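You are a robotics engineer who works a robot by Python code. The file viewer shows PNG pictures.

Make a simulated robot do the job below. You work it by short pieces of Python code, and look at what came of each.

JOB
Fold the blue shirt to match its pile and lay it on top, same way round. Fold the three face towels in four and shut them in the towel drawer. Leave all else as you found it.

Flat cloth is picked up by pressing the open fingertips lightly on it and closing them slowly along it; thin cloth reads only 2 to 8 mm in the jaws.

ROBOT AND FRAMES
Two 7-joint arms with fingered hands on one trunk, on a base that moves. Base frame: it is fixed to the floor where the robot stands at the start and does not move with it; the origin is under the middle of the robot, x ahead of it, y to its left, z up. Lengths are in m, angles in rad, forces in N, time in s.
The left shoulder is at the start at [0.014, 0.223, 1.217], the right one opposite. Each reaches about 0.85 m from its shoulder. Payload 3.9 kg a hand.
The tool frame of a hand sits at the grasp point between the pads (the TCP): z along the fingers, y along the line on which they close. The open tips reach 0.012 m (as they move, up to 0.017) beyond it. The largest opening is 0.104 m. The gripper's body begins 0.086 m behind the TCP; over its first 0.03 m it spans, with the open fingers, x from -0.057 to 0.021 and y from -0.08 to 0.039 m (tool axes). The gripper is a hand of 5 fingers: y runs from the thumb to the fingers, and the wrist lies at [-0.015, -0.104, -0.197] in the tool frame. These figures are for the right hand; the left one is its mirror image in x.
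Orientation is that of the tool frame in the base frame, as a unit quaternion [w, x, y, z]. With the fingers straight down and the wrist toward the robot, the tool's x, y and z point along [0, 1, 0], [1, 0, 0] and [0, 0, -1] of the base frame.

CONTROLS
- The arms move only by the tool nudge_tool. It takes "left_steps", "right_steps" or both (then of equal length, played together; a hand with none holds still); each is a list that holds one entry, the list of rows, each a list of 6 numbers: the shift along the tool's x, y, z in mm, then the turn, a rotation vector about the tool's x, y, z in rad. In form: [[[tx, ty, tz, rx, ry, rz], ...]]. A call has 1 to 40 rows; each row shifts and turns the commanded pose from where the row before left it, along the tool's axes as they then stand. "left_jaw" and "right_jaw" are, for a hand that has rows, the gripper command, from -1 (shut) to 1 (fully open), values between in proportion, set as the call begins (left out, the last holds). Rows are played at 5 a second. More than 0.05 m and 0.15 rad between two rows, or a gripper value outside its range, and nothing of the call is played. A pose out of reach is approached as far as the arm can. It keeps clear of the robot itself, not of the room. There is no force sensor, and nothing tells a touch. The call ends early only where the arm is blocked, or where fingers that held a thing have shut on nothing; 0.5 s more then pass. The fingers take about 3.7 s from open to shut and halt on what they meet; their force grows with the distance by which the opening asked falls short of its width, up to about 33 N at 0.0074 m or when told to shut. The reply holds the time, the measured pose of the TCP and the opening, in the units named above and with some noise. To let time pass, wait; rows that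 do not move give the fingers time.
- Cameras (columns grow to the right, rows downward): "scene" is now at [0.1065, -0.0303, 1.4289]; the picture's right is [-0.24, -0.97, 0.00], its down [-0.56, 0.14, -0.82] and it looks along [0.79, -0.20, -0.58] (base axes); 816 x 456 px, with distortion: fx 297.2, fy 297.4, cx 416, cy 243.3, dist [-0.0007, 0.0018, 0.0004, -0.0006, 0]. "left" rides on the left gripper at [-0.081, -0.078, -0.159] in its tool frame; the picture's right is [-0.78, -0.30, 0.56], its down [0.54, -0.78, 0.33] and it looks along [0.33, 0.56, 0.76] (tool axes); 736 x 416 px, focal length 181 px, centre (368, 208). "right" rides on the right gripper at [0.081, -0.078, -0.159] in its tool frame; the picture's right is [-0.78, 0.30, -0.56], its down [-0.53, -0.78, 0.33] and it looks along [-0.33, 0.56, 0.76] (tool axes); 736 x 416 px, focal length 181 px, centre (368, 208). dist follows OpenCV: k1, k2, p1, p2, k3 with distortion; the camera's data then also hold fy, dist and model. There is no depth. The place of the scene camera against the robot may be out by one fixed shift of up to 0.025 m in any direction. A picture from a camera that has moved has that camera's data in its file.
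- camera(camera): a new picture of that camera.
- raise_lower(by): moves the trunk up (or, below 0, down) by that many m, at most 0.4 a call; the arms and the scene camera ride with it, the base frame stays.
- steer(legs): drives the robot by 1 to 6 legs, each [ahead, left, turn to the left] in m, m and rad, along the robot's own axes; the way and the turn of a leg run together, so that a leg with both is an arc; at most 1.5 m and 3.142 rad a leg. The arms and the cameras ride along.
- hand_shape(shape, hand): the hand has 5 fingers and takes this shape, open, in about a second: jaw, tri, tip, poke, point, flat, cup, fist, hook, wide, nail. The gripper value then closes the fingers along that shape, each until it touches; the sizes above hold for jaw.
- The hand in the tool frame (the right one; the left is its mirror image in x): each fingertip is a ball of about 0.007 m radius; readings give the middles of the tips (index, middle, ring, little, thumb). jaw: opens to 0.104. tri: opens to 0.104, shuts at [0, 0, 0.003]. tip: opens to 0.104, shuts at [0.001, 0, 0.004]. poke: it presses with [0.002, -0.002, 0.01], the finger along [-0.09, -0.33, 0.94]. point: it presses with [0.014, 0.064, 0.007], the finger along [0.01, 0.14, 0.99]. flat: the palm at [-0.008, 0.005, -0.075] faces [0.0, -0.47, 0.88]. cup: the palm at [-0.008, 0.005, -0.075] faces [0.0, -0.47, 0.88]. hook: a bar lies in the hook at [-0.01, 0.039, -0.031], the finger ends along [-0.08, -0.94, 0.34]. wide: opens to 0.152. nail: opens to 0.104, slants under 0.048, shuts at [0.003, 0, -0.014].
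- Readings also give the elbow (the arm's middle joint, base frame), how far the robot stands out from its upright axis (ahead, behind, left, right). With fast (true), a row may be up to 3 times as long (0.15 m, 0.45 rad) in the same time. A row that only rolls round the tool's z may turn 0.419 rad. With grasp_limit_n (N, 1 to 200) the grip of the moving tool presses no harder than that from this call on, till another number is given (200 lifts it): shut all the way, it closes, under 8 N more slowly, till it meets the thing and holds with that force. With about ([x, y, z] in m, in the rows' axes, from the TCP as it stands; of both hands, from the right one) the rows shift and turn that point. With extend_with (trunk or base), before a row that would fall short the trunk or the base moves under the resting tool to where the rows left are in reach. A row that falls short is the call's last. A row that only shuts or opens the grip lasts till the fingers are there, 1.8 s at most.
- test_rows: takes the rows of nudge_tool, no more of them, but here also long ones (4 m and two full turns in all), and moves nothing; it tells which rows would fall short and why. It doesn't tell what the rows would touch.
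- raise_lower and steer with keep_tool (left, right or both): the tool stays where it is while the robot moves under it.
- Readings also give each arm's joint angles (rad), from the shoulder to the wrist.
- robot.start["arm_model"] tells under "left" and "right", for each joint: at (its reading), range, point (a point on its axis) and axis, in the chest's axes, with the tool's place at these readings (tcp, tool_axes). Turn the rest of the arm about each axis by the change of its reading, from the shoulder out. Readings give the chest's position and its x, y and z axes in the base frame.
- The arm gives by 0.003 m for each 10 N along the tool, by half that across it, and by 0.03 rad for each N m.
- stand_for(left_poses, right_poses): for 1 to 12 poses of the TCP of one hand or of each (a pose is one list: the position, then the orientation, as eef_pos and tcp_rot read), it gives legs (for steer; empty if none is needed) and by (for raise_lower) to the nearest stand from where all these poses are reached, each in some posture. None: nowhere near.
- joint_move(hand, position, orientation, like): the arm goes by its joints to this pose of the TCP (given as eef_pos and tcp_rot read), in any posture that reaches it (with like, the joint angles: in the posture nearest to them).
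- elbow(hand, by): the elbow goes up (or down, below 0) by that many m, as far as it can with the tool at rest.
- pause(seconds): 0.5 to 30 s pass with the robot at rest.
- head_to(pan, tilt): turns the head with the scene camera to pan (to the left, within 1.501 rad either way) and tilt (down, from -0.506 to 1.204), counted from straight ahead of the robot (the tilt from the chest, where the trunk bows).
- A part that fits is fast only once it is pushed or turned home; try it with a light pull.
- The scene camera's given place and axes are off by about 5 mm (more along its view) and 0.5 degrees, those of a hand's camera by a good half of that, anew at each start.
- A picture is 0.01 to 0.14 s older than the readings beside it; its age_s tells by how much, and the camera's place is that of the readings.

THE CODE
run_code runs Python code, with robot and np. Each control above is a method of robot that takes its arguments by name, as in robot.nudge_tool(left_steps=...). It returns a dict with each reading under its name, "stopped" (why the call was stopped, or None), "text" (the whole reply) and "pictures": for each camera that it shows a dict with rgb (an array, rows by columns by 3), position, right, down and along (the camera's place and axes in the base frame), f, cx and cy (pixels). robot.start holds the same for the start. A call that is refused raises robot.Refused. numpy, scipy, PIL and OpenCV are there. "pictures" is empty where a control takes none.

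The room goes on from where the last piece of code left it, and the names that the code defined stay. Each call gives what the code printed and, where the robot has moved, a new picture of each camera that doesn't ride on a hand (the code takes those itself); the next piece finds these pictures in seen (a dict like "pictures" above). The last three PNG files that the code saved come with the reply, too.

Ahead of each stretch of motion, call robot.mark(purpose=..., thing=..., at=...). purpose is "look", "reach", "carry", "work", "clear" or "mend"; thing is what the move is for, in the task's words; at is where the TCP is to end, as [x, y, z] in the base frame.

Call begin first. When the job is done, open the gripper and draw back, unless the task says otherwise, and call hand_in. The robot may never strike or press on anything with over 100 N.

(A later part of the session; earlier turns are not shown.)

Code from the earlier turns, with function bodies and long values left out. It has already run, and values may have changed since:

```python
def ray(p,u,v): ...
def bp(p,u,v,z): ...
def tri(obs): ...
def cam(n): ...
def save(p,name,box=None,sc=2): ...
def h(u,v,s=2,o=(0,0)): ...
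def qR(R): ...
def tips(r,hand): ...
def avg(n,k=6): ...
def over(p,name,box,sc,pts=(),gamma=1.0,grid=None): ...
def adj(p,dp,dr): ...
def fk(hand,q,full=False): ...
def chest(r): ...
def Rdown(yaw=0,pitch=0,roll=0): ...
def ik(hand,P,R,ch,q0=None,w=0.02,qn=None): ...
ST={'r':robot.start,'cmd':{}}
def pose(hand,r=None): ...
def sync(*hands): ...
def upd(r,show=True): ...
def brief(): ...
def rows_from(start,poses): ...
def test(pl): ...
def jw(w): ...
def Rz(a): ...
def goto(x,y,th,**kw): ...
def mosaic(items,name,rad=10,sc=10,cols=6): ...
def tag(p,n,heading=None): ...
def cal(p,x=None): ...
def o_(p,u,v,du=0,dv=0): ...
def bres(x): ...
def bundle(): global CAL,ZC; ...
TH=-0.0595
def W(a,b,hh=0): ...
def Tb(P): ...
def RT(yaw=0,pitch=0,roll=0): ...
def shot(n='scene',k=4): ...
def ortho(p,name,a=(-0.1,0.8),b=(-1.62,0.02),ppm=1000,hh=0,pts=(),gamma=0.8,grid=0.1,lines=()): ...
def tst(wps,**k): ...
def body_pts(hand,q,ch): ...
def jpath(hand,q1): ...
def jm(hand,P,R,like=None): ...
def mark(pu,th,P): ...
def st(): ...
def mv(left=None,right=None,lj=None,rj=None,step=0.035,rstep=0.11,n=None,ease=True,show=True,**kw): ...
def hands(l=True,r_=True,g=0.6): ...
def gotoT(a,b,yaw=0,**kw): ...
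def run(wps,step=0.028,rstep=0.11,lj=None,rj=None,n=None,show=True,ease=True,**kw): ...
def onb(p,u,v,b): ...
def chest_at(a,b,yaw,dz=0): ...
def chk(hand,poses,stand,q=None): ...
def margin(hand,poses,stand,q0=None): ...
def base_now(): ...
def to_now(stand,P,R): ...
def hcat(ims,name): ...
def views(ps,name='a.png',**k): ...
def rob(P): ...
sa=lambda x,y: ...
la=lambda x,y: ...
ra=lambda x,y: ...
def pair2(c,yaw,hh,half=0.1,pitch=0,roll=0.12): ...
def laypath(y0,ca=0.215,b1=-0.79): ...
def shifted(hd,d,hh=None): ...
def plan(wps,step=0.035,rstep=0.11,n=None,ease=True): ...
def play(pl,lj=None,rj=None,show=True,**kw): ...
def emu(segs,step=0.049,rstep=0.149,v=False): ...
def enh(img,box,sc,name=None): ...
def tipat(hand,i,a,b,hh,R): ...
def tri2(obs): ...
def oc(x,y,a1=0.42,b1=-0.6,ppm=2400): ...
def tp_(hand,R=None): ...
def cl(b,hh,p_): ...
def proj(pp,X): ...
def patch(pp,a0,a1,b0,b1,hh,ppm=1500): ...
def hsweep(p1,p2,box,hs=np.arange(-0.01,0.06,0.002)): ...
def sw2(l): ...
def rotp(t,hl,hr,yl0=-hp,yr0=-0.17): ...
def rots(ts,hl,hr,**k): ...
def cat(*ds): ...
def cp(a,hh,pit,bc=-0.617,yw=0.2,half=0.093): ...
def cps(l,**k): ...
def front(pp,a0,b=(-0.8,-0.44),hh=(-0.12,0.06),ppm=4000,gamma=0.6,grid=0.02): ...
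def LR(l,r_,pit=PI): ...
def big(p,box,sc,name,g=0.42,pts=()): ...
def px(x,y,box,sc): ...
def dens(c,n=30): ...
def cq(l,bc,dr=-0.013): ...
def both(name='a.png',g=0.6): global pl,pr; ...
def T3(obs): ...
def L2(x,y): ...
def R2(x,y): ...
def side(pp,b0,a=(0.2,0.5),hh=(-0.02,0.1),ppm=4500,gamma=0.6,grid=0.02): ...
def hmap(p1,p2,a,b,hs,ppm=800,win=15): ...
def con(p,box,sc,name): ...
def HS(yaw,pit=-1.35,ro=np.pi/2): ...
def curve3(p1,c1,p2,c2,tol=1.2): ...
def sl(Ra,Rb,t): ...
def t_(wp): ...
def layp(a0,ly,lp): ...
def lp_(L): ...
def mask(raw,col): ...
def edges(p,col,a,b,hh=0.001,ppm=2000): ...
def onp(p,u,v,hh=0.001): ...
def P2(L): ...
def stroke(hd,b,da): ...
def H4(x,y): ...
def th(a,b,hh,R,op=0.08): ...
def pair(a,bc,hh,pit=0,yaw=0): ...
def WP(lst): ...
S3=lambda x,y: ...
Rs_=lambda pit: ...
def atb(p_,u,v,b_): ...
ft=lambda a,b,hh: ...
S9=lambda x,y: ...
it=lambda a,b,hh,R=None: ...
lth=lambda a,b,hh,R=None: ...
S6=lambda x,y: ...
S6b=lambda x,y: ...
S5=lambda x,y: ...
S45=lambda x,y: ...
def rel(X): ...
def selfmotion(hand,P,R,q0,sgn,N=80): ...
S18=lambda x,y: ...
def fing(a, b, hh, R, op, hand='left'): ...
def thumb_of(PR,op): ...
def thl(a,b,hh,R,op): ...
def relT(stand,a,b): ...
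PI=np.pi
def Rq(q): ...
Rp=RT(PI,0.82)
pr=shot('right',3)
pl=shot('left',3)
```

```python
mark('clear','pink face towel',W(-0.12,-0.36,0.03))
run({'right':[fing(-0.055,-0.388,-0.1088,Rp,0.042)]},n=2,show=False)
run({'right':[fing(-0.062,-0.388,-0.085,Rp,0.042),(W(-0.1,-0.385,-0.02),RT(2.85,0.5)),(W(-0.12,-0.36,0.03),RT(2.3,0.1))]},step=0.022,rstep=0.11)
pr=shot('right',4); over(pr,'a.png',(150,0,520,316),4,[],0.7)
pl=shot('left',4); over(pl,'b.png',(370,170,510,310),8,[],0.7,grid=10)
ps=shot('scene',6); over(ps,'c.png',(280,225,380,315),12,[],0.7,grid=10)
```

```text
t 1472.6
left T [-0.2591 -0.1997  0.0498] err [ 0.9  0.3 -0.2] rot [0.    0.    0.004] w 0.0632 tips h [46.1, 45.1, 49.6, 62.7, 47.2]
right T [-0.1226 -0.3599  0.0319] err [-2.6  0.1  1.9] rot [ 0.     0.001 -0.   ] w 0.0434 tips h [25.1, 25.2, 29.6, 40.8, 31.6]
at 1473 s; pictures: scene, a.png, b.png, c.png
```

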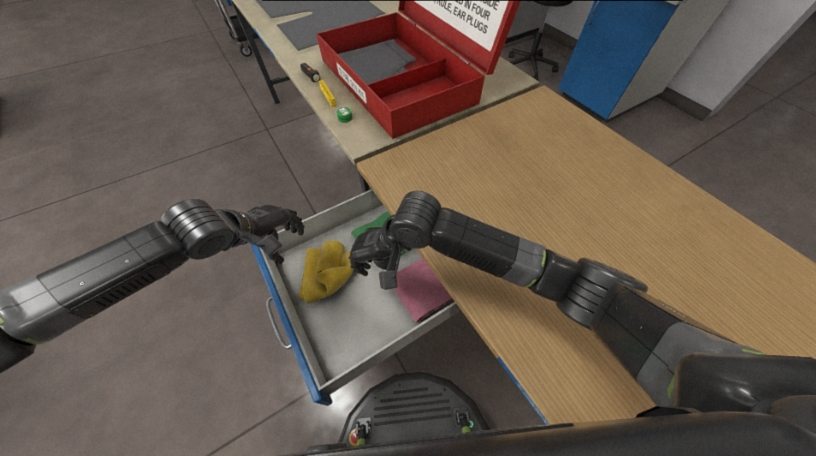

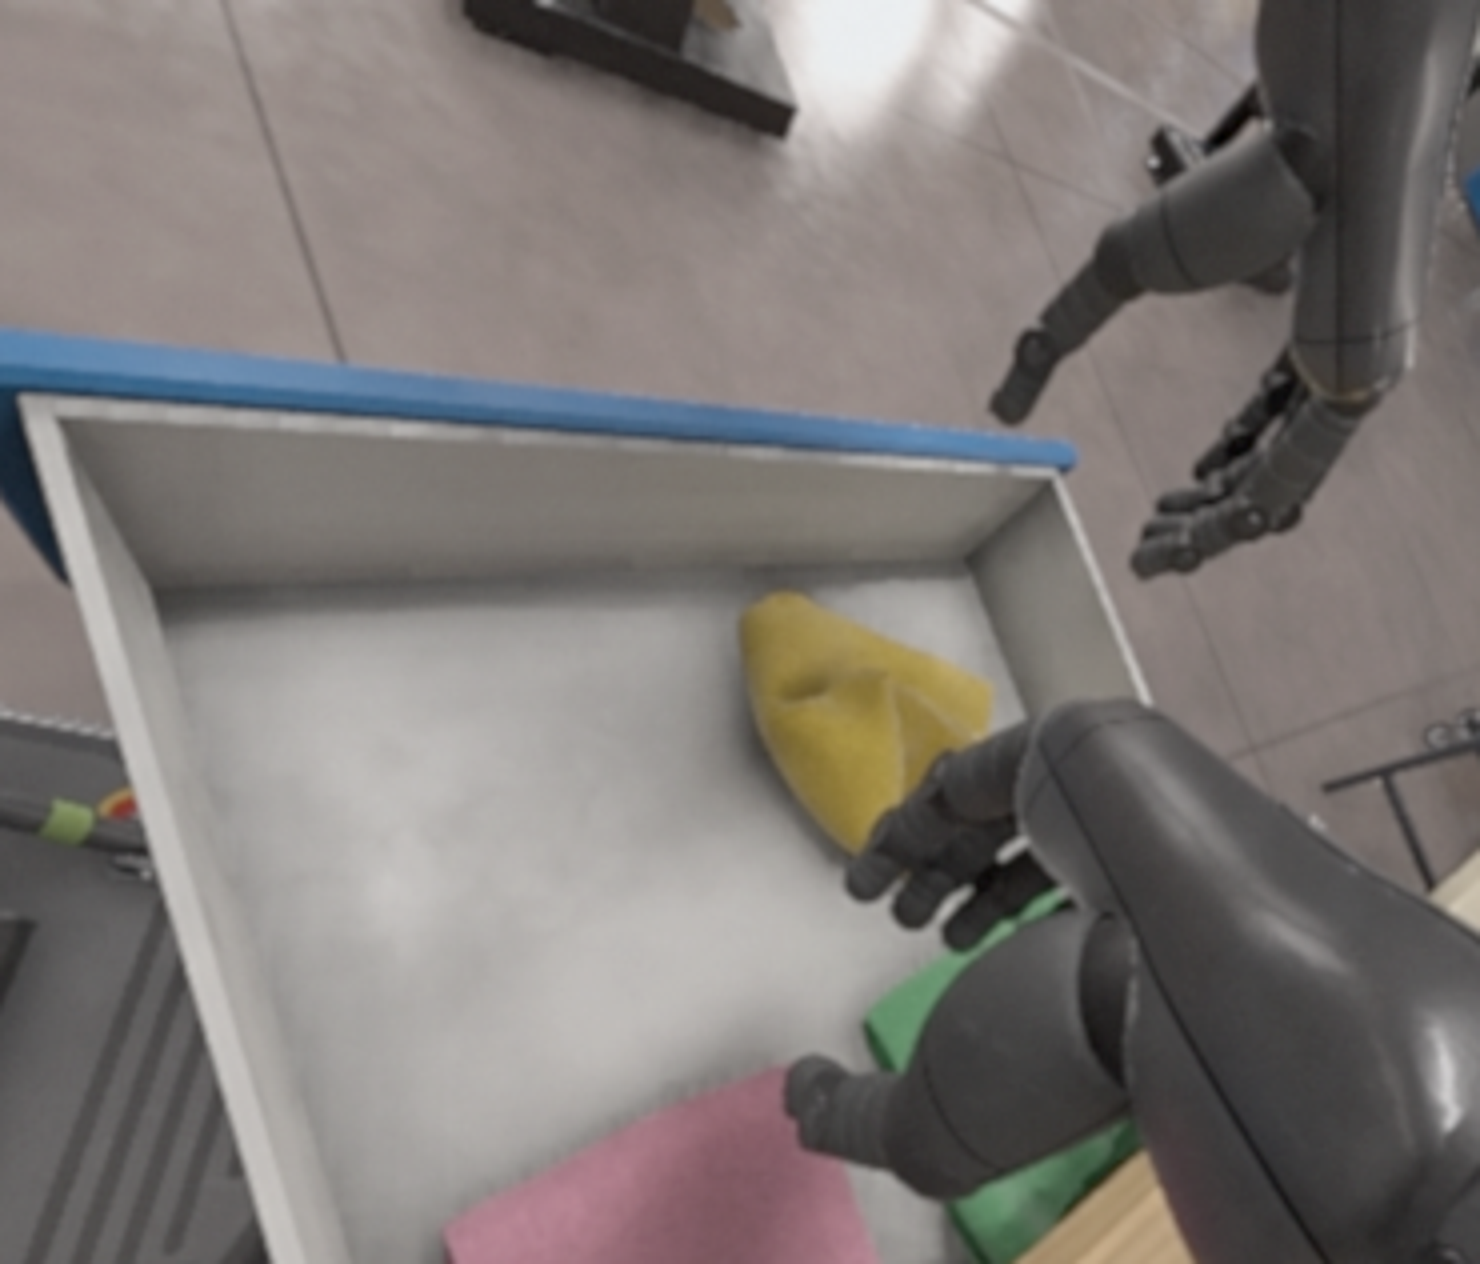

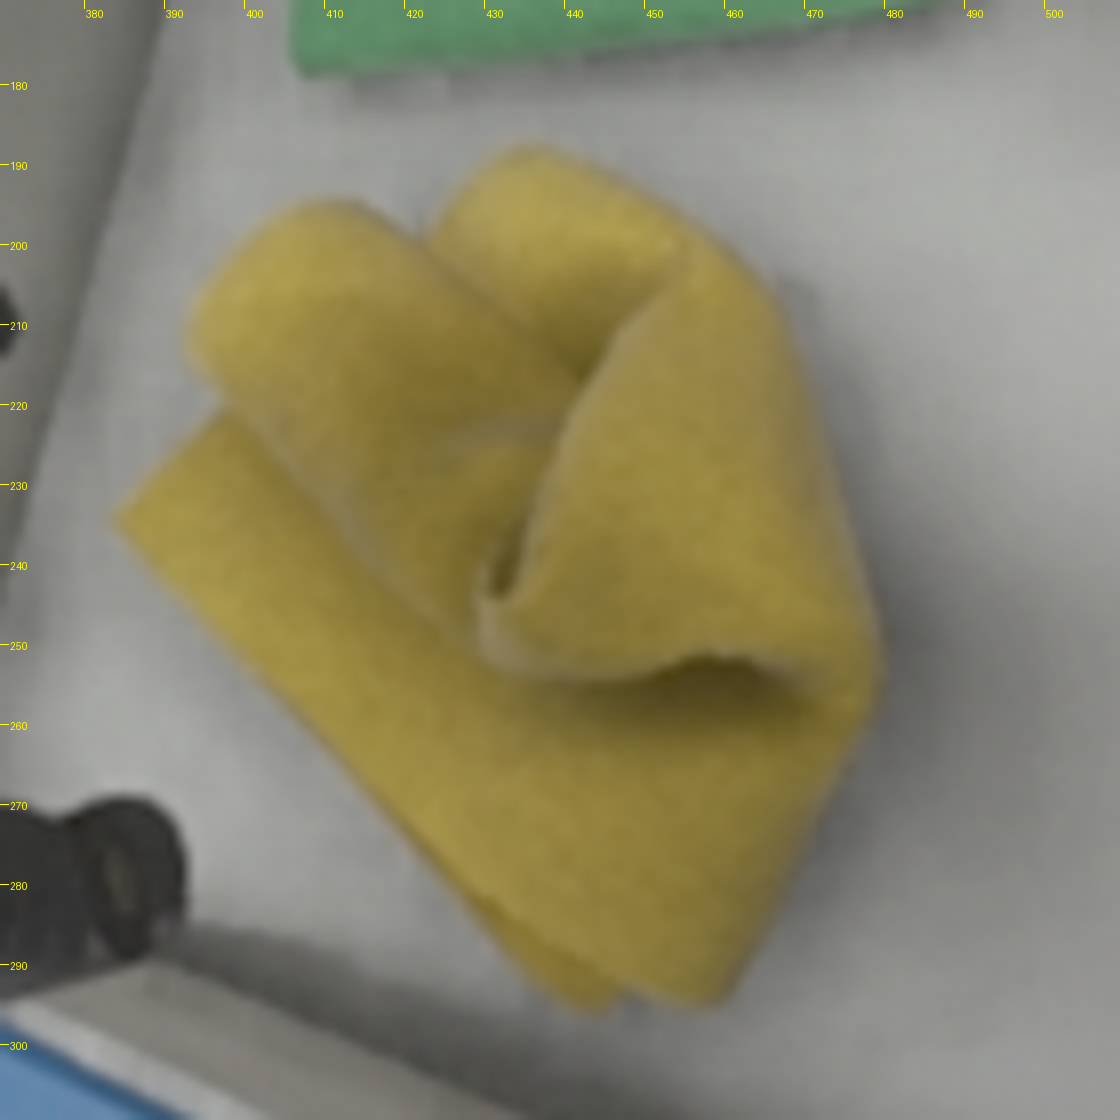

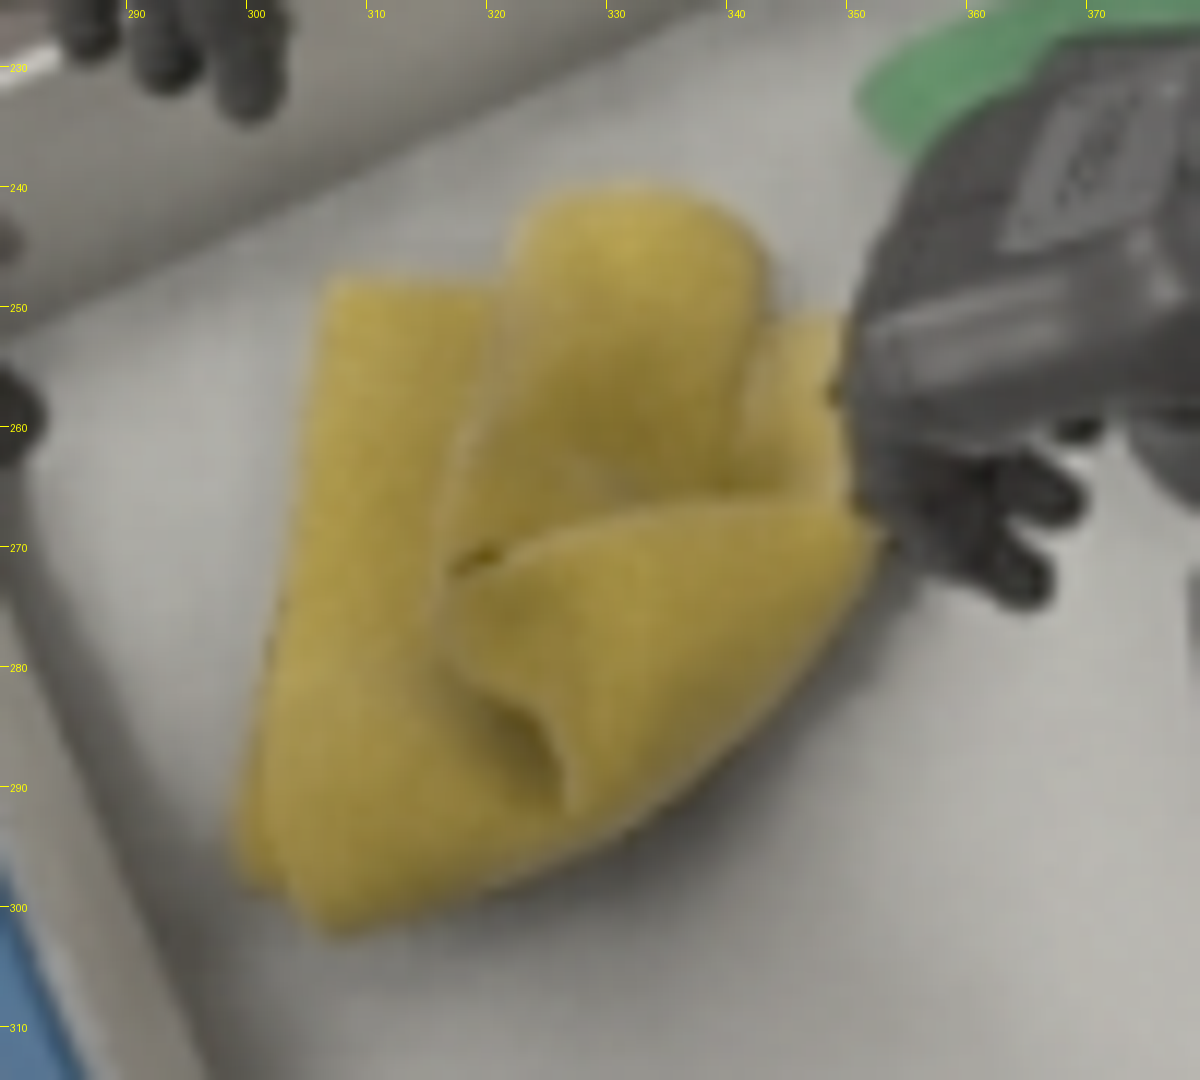

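```python
PL0,PR0,PS0=pl,pr,ps
print('tip',T3([(pl,430.5,246),(ps,316.5,274.5),(pr,372,168.5)]))
print('hole',T3([(pl,432,241),(ps,319,270.7)]))
print('near-left corner',T3([(pl,383.5,234.5),(ps,307,247.5),(pr,398,171)]))
print('spine near end',T3([(pl,459,295),(ps,307.5,302.5)]))
print('cave top',T3([(pl,459,251.5),(ps,325,284)]))
print('cave right',T3([(pl,472,256),(ps,327,292)]))
print('kink',T3([(pl,455,202),(ps,351,268)]))
for hh_ in (-0.115,-0.105,-0.095):
    print(hh_,[onp(pl,u,v,hh_)[:2].tolist() for u,v in [(393,211),(398,220),(412,235),(425,247)]],[onp(ps,u,v,hh_)[:2].tolist() for u,v in [(322,245),(320,254),(317,264)]])
ortho(pl,'a.png',a=(-0.35,-0.05),b=(-0.37,-0.07),ppm=3300,hh=-0.105,grid=0.05)
ortho(ps,'b.png',a=(-0.35,-0.05),b=(-0.37,-0.07),ppm=3300,hh=-0.105,grid=0.05)
```

```text
tip (array([-0.238, -0.226, -0.076]), [[1.6, 0.4], [-1.0, -1.7], [-1.4, 0.7]])
hole (array([-0.229, -0.222, -0.081]), [[-0.2, -0.4], [-0.1, 0.2]])
near-left corner (array([-0.232, -0.118, -0.106]), [[0.5, -0.4], [-1.0, 0.3], [0.4, 0.6]])
spine near end (array([-0.295, -0.264, -0.127]), [[0.1, -1.7], [-0.9, 0.5]])
cave top (array([-0.233, -0.259, -0.094]), [[-0.4, -1.5], [-0.6, 0.7]])
cave right (array([-0.236, -0.276, -0.105]), [[-0.0, -0.1], [-0.0, 0.0]])
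kink (array([-0.15 , -0.237, -0.117]), [[0.7, 0.9], [0.2, -0.7]])
-0.115 [[-0.1793, -0.1194], [-0.197, -0.1362], [-0.2216, -0.1729], [-0.238, -0.2017]] [[-0.1899, -0.1272], [-0.2066, -0.1523], [-0.2263, -0.1779]]
-0.105 [[-0.1821, -0.1253], [-0.1992, -0.1417], [-0.223, -0.1772], [-0.2389, -0.2051]] [[-0.1901, -0.1344], [-0.2066, -0.1591], [-0.226, -0.1844]]
-0.095 [[-0.1848, -0.1313], [-0.2014, -0.1471], [-0.2244, -0.1816], [-0.2399, -0.2086]] [[-0.1903, -0.1416], [-0.2065, -0.166], [-0.2257, -0.1909]]
at 1473 s; pictures: a.png, b.png
```

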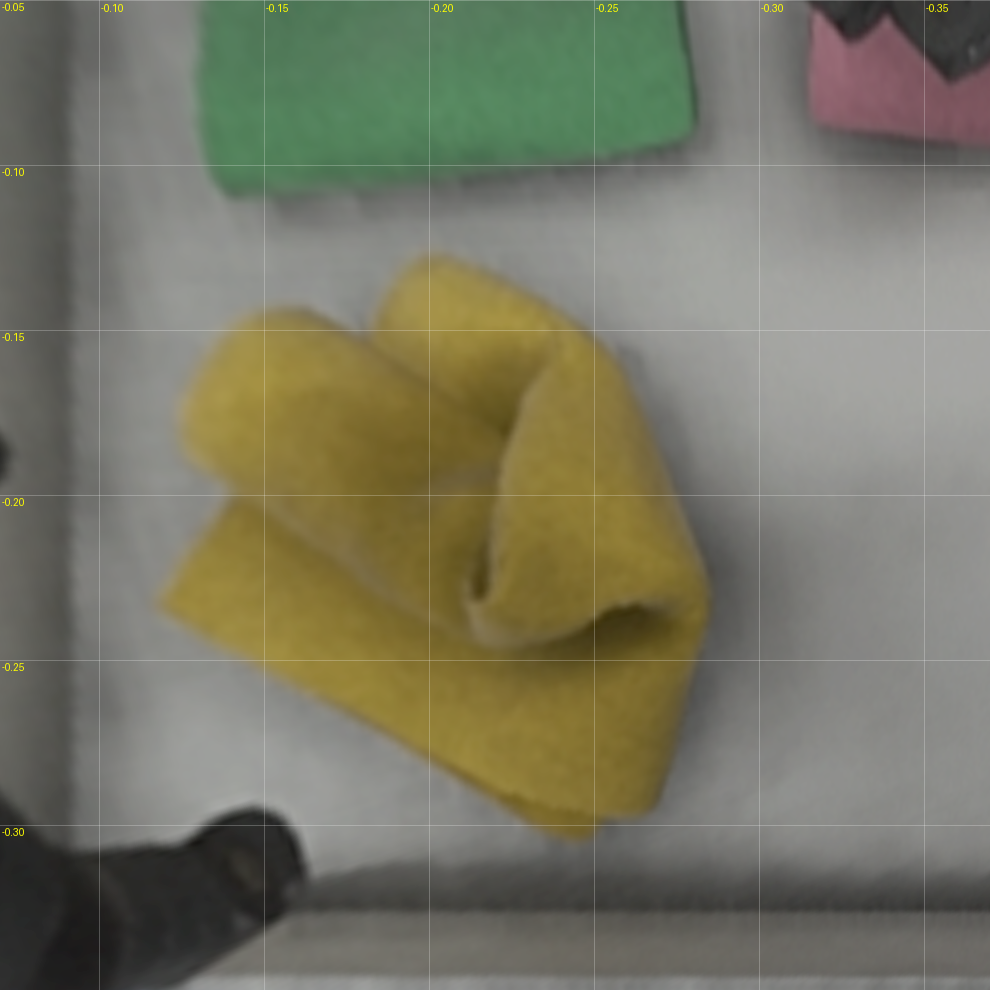

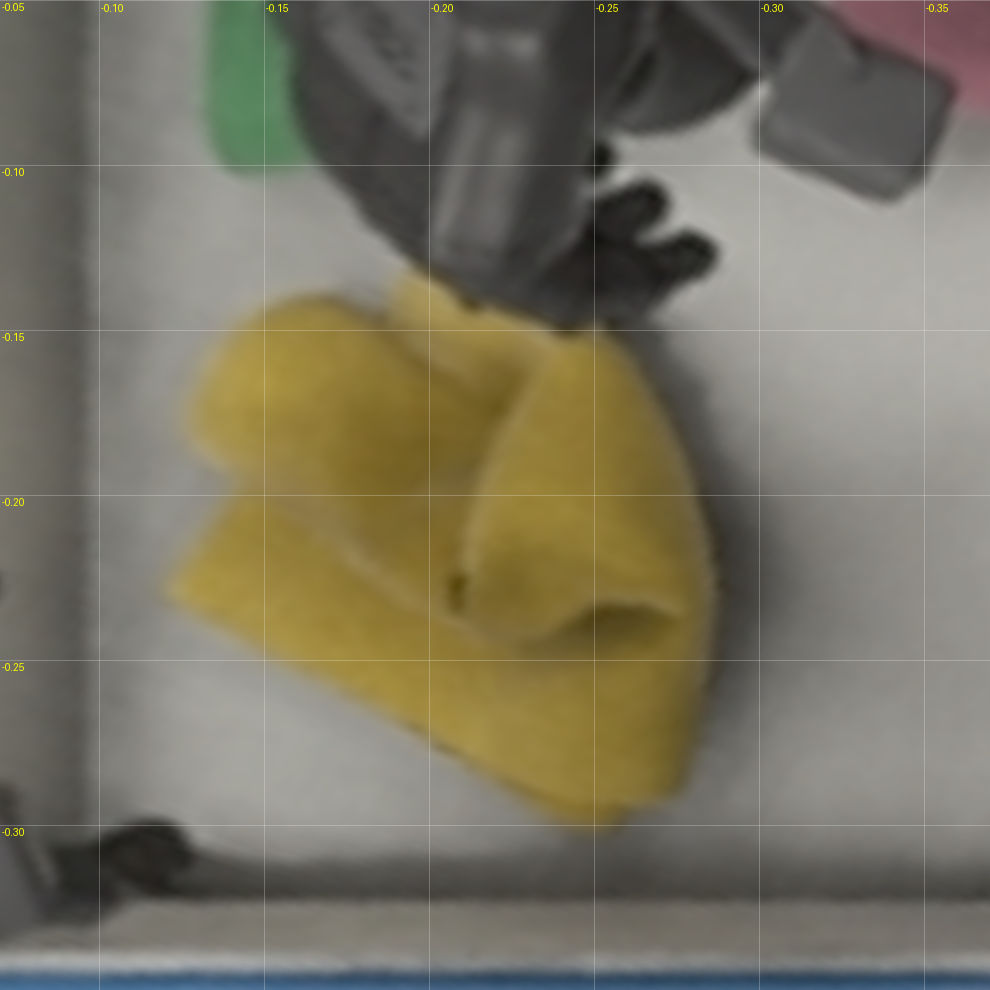

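```python
sync()
LO=(W(-0.40,-0.17,0.06),RT(0.35,0))
for yy in (2.0,2.3,2.6):
    wr=[(W(-0.2,-0.25,0.0),RT(yy,0.3)),(W(-0.226,-0.226,-0.084),RT(yy,0.3)),(W(-0.195,-0.28,-0.045),RT(yy,0.15)),(W(-0.165,-0.325,-0.095),RT(yy,0))]
    print(yy,t_({'right':wr,'left':[LO]*4}))
```

```text
2.0 (16, "right hand would fall short: row 8, 9 (row 8: the arm would meet the robot's body; short by 0.021 m and 0.0 rad; another posture of the arm reaches the last pose")
2.3 (16, "right hand would fall short: row 8, 9 (row 8: the arm would meet the robot's body; short by 0.027 m and 0.0 rad; another posture of the arm reaches the last pose")
2.6 (16, "right hand would fall short: row 7, 8, 9 (row 7: the arm would meet the robot's body; short by 0.004 m and 0.0 rad; another posture of the arm reaches the last pose")
at 1473 s; pictures: scene
```

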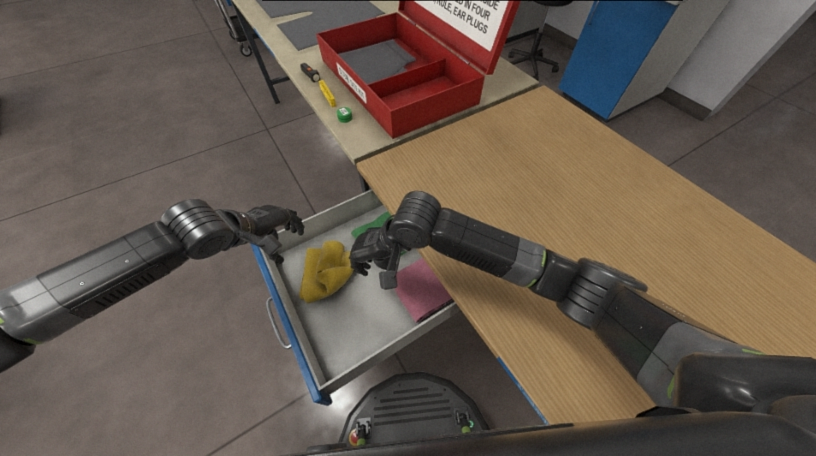

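```python
RO=(W(0.03,-0.22,0.07),RT(2.3,0.0))
for yy in (1.7,2.0,2.3):
    wl=[(W(-0.235,-0.215,0.0),RT(yy,0.3)),(W(-0.226,-0.226,-0.084),RT(yy,0.3)),(W(-0.195,-0.28,-0.045),RT(yy,0.15)),(W(-0.165,-0.325,-0.095),RT(yy,0))]
    print(yy,t_({'left':wl,'right':[RO]*4}))
for S_ in [(-0.25,-0.72,1.35),(-0.25,-0.72,1.55)]:
  for yy in (2.3,2.6):
    wr=[(W(-0.2,-0.25,0.0),RT(yy,0.3)),(W(-0.226,-0.226,-0.084),RT(yy,0.3)),(W(-0.195,-0.28,-0.045),RT(yy,0.15)),(W(-0.165,-0.325,-0.095),RT(yy,0))]
    print(S_,yy,emu([(S_,{'right':wr,'left':[(W(-0.5,-0.25,0.06),RT(0.8,0))]*4})]))
```

```text
1.7 (21, 'every row is in reach')
2.0 (24, 'every row is in reach')
2.3 (26, 'every row is in reach')
(-0.25, -0.72, 1.35) 2.3 (8, 'every row is in reach')
(-0.25, -0.72, 1.35) 2.6 (8, 'every row is in reach')
(-0.25, -0.72, 1.55) 2.3 (9, 'every row is in reach')
(-0.25, -0.72, 1.55) 2.6 (8, 'every row is in reach')
at 1473 s; pictures: scene
```

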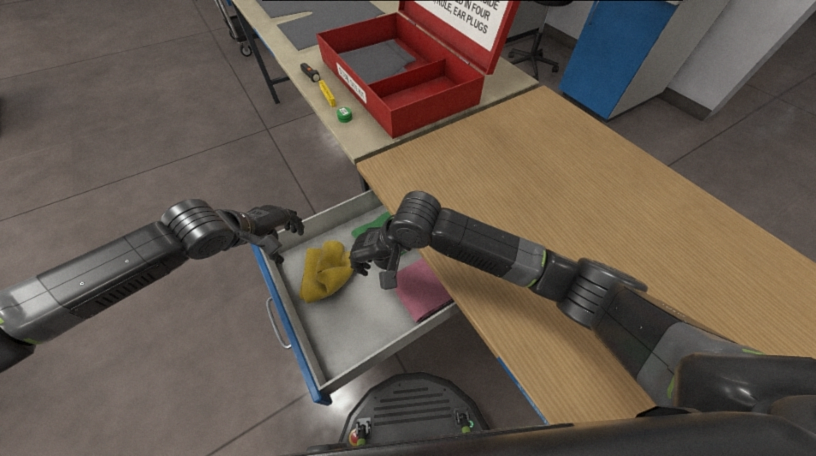

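```python
mark('mend','yellow face towel',W(-0.226,-0.226,-0.084))
r=robot.steer(legs=[[0,0,0.3]]); upd(r,False); sync(); print(Tb([*ST['r']['robot x, y, heading'][:2],0])[:2],ST['r']['robot x, y, heading'][2]-TH)
Rk=RT(2.35,0.3)
run({'right':[(W(-0.226,-0.245,-0.005),RT(2.4,0.25)),(W(-0.226,-0.226,-0.045),Rk)]},step=0.025,rj=0.05)
pr=shot('right',4); over(pr,'a.png',(220,130,470,360),5,[W(-0.236,-0.222,-0.08)],0.7)
pl=shot('left',4); over(pl,'b.png',(380,20,620,240),5,[W(-0.236,-0.222,-0.08)],0.7,grid=20)
```

```text
[-0.2489 -0.7214] 1.4035000000000002
t 1476.1
left T [-0.4124 -0.2254  0.0497] err [-0.3  0.3  0. ] rot [-0.002  0.001  0.   ] w 0.0632 tips h [46.0, 45.0, 49.5, 62.6, 47.1]
right T [-0.2265 -0.226  -0.0448] err [-0.5  0.   0.2] rot [-0.001  0.003 -0.003] w 0.0489 tips h [-58.8, -58.6, -53.9, -43.7, -38.4]
at 1476 s; pictures: scene, a.png, b.png
```

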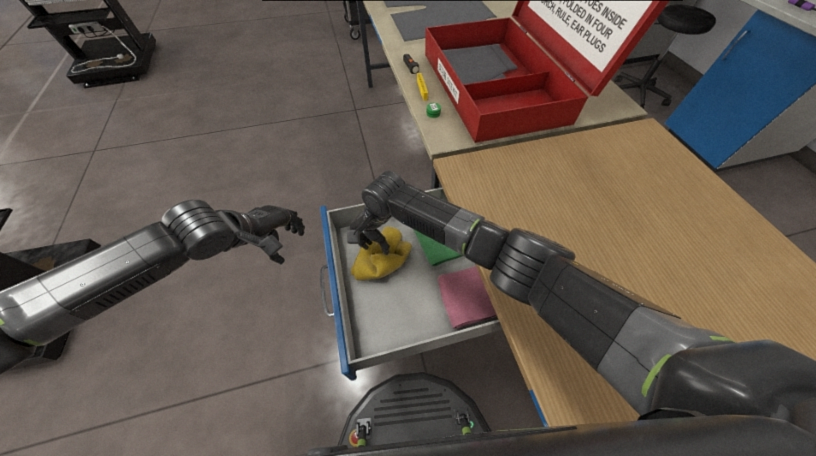

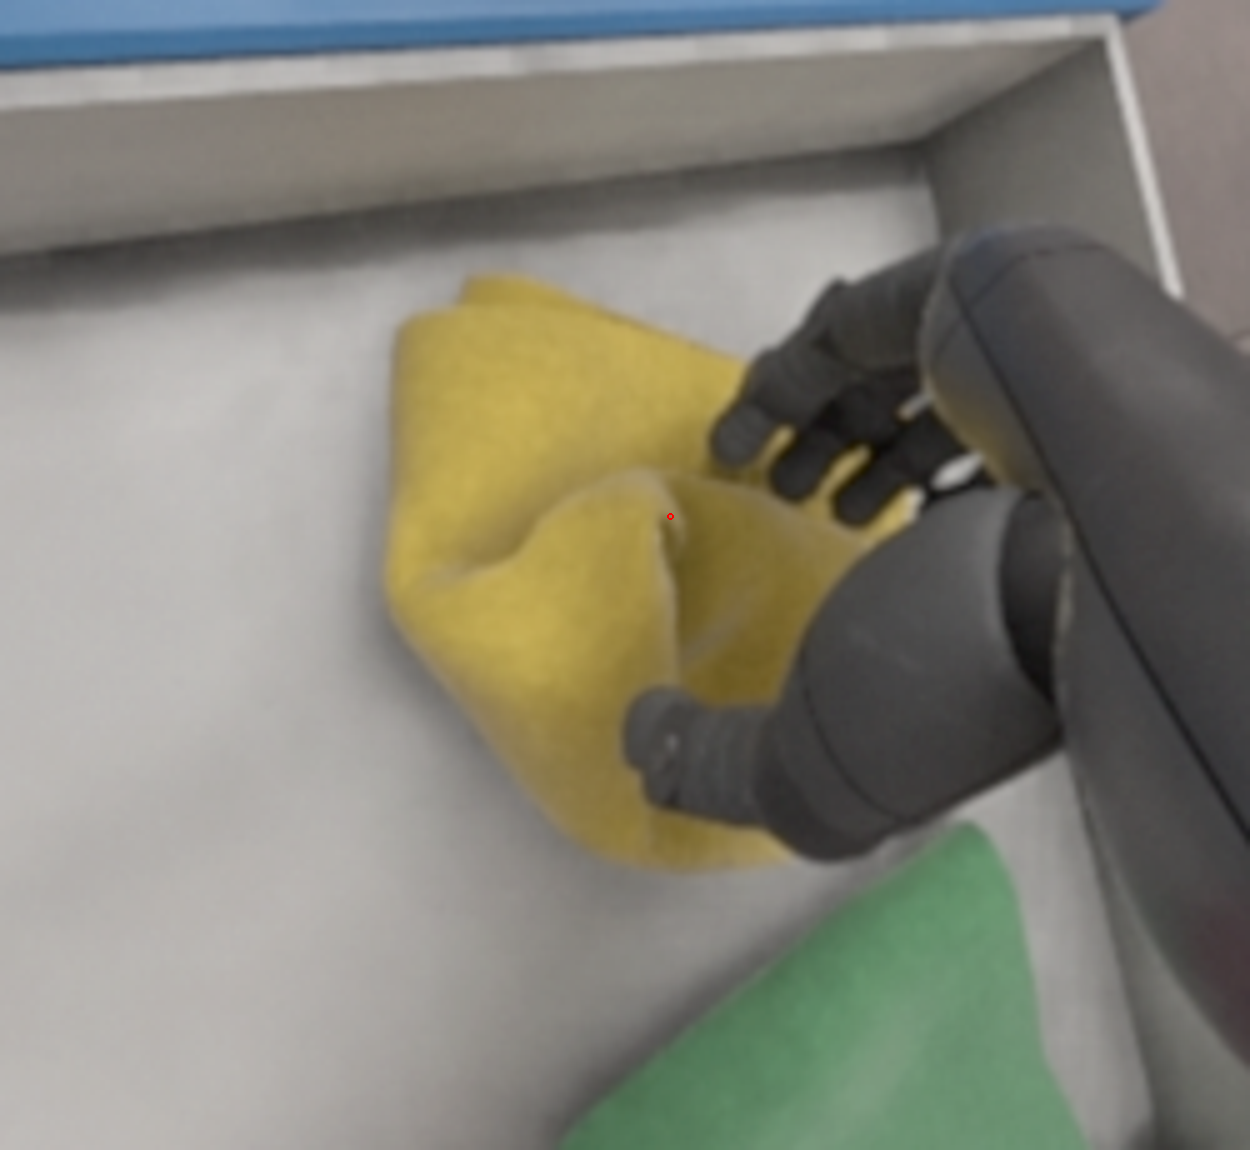

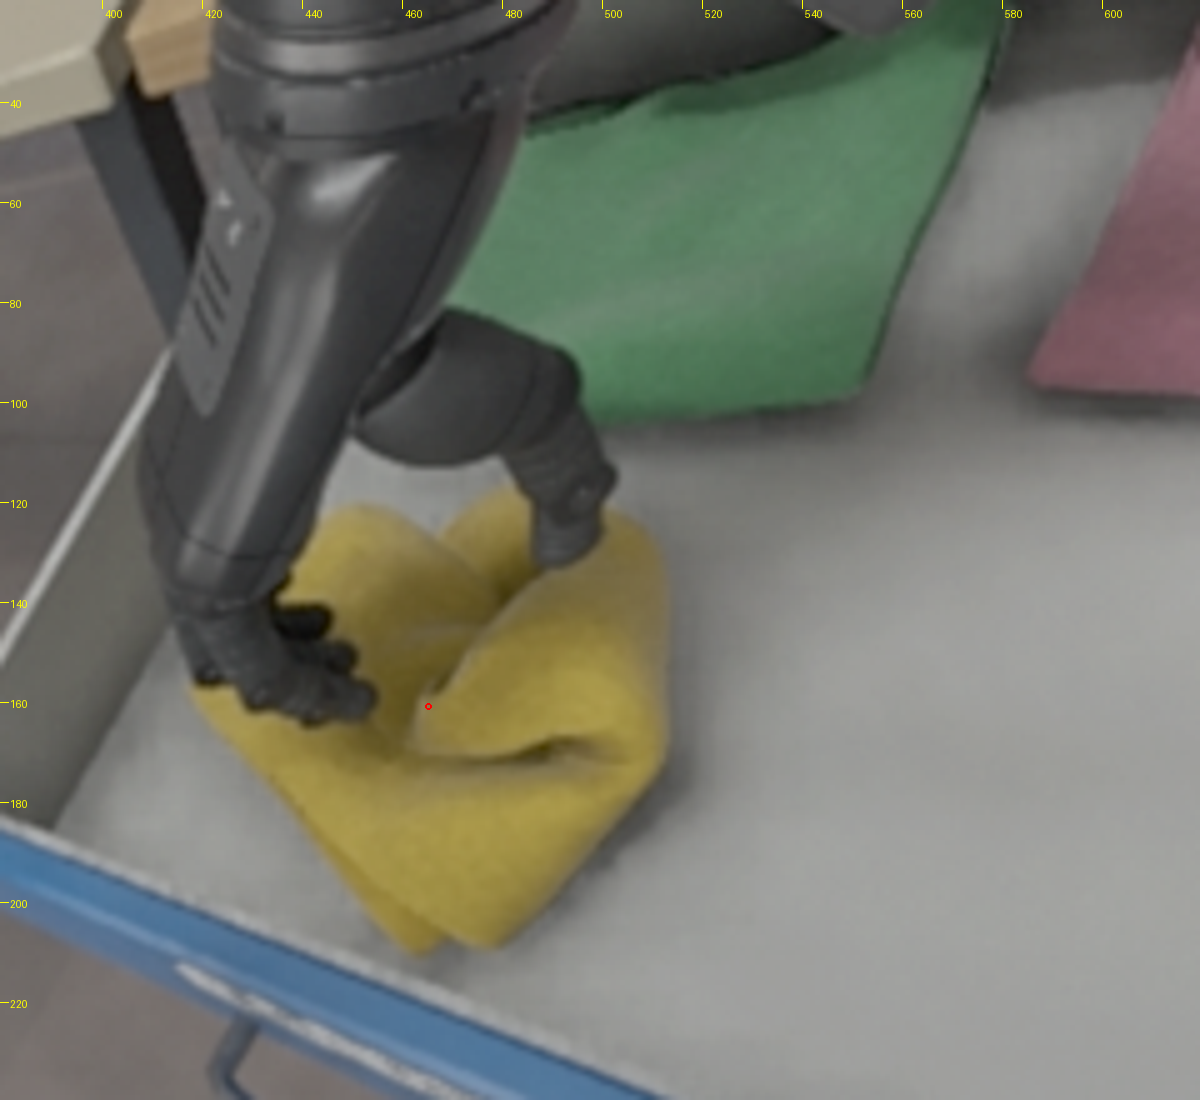

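```python
print('tip',T3([(pr,351,225),(pl,463,168),(PL0,430.5,250)]))
print('hole',T3([(pr,354,237),(pl,467,158.5),(PL0,432,242)]))
print('cave',T3([(pr,322,241),(pl,493,167),(PL0,459,251.5)]))
print([Tb(x) for x in tips(ST['r'],'right')])
```

```text
tip (array([-0.244, -0.22 , -0.09 ]), [[-0.4, 1.0], [-0.5, -0.2], [-0.2, 0.6]])
hole (array([-0.231, -0.222, -0.081]), [[-0.0, -0.1], [0.1, -0.0], [-0.1, -0.1]])
cave (array([-0.237, -0.262, -0.08 ]), [[-1.3, 1.2], [-1.0, -0.1], [-0.3, 0.4]])
[array([-0.2509, -0.2094, -0.0588]), array([-0.2389, -0.1979, -0.0586]), array([-0.2288, -0.1844, -0.0539]), array([-0.2226, -0.1702, -0.0437]), array([-0.2041, -0.2491, -0.0384])]
at 1476 s; pictures: none, as the robot has not moved
```

```python
run({'right':[(W(-0.234,-0.228,-0.06),Rk),(W(-0.234,-0.228,-0.0855),Rk)]},n=5,show=False)
pl=shot('left',2); over(pl,'c.png',(380,60,560,240),4,[],0.7)
run({'right':[(W(-0.227,-0.235,-0.081),Rk)]},n=8,ease=False,rj=0.006)
pr=shot('right',3); over(pr,'a.png',(220,130,470,360),5,[],0.7)
pl=shot('left',3); over(pl,'b.png',(380,20,620,240),5,[],0.7,grid=20)
```

```text
t 1479.6
left T [-0.4124 -0.2255  0.0496] err [-0.3  0.2 -0.1] rot [-0.002  0.001  0.   ] w 0.0632 tips h [45.9, 44.9, 49.4, 62.5, 47.0]
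right T [-0.227  -0.2343 -0.081 ] err [ 0.   0.7 -0. ] rot [ 0.001  0.003 -0.003] w 0.0047 tips h [-88.9, -87.8, -84.1, -70.7, -81.0]
at 1480 s; pictures: scene, c.png, a.png, b.png
```

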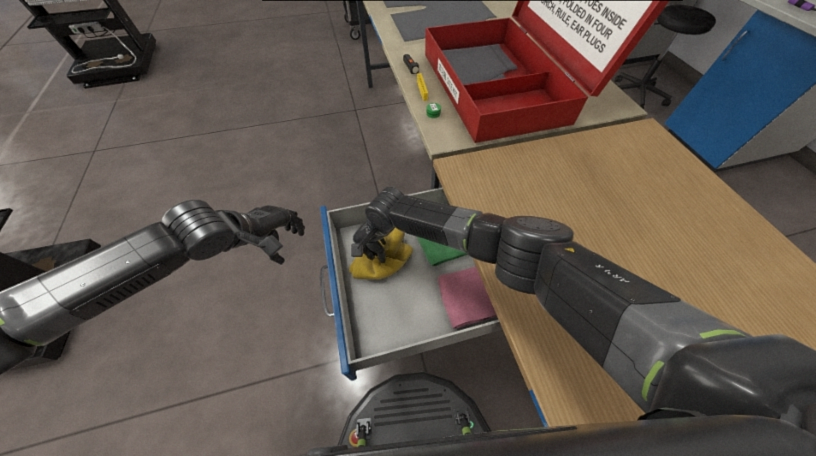

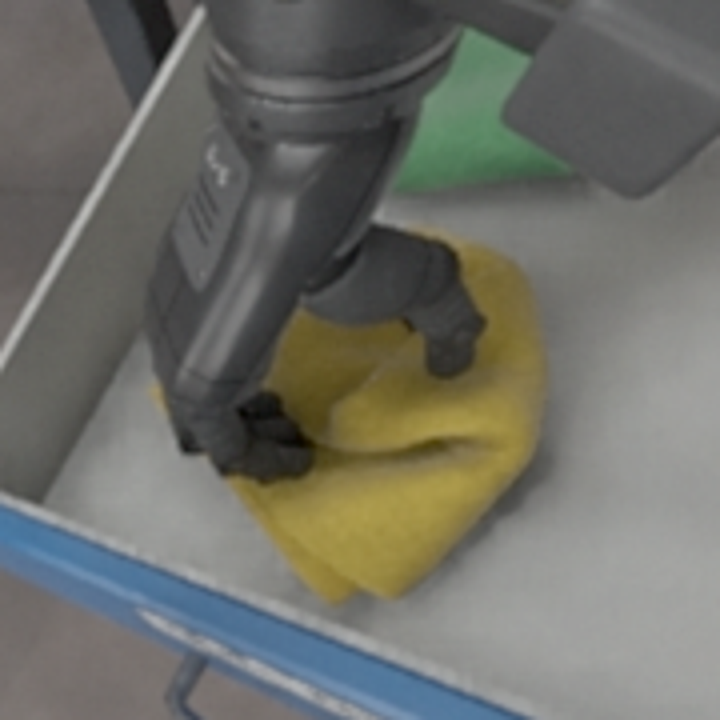

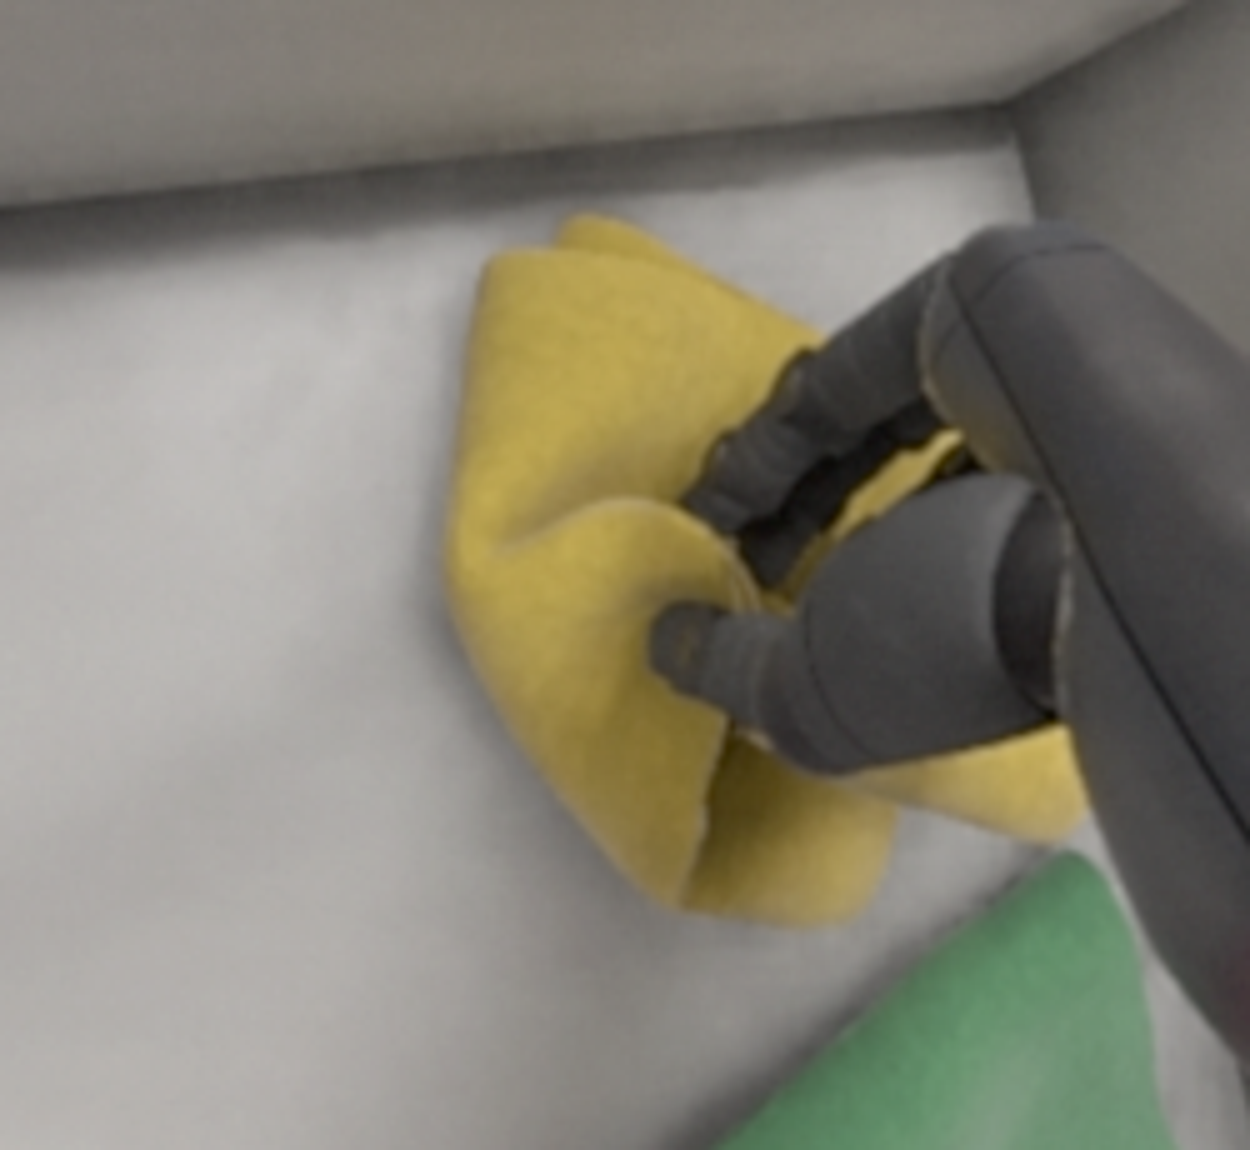

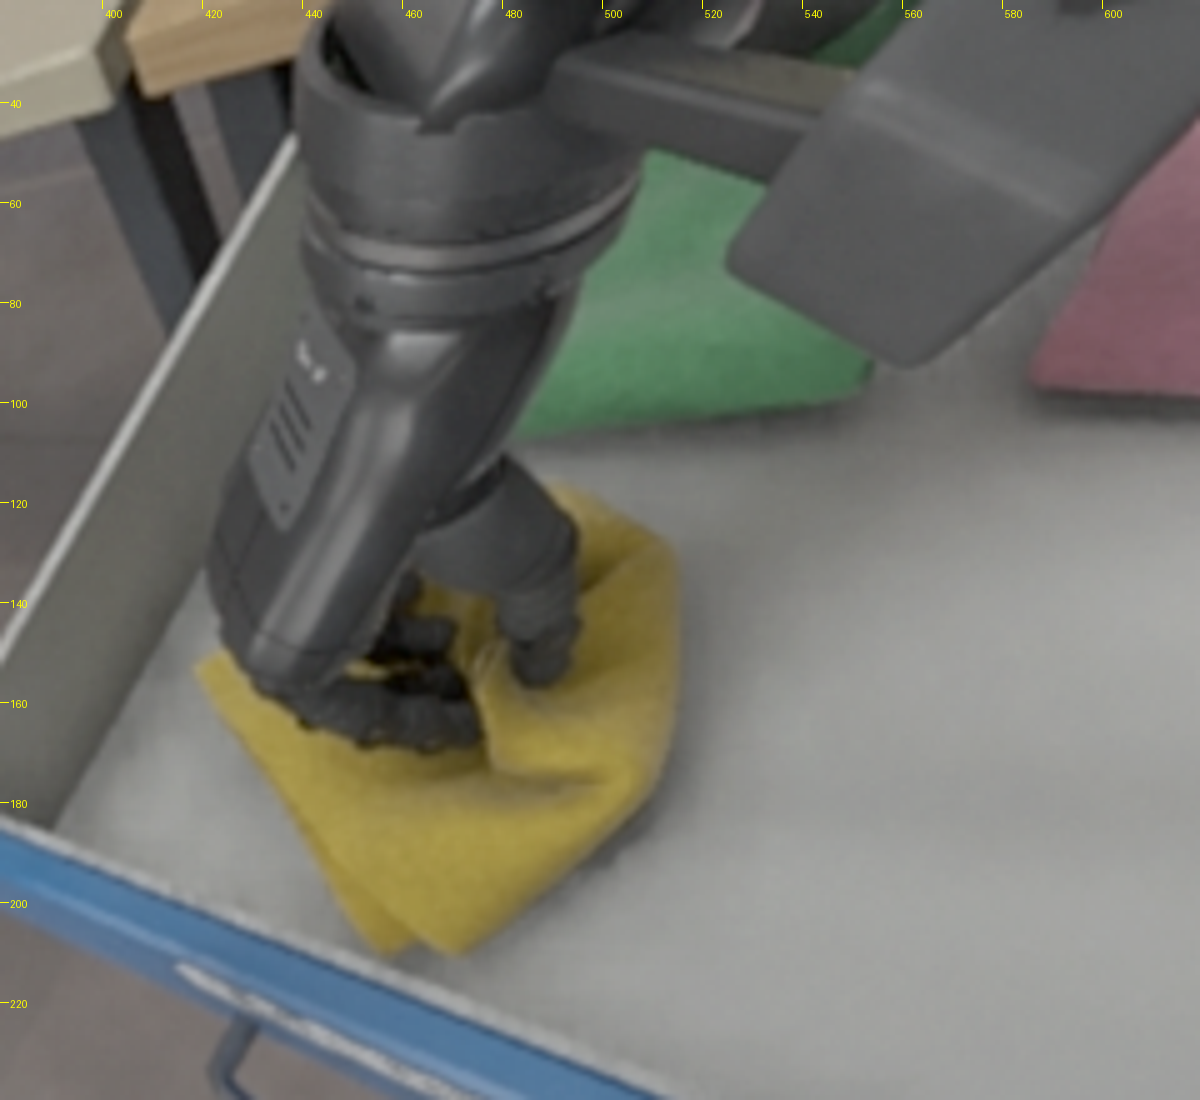

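```python
mark('mend','yellow face towel',W(-0.175,-0.325,-0.085))
run({'right':[(W(-0.215,-0.25,-0.052),RT(2.35,0.2)),(W(-0.195,-0.285,-0.048),RT(2.35,0.0)),(W(-0.178,-0.32,-0.07),RT(2.35,-0.2))]},step=0.012,rstep=0.07)
pr=shot('right',3); over(pr,'a.png',(220,100,500,340),4.5,[],0.7)
pl=shot('left',3); over(pl,'b.png',(400,40,640,260),5,[],0.7,grid=20)
ps=shot('scene',5); over(ps,'c.png',(330,200,470,320),8,[],0.7,grid=10)
```

```text
t 1482.9
left T [-0.4124 -0.2259  0.0499] err [-0.3 -0.2  0.2] rot [0. 0. 0.] w 0.0632 tips h [46.3, 45.3, 49.8, 62.9, 47.2]
right T [-0.1777 -0.3202 -0.0701] err [ 0.3 -0.2 -0.1] rot [ 0.001  0.    -0.001] w 0.0023 tips h [-72.8, -73.5, -69.8, -57.8, -77.2]
at 1483 s; pictures: scene, a.png, b.png, c.png
```

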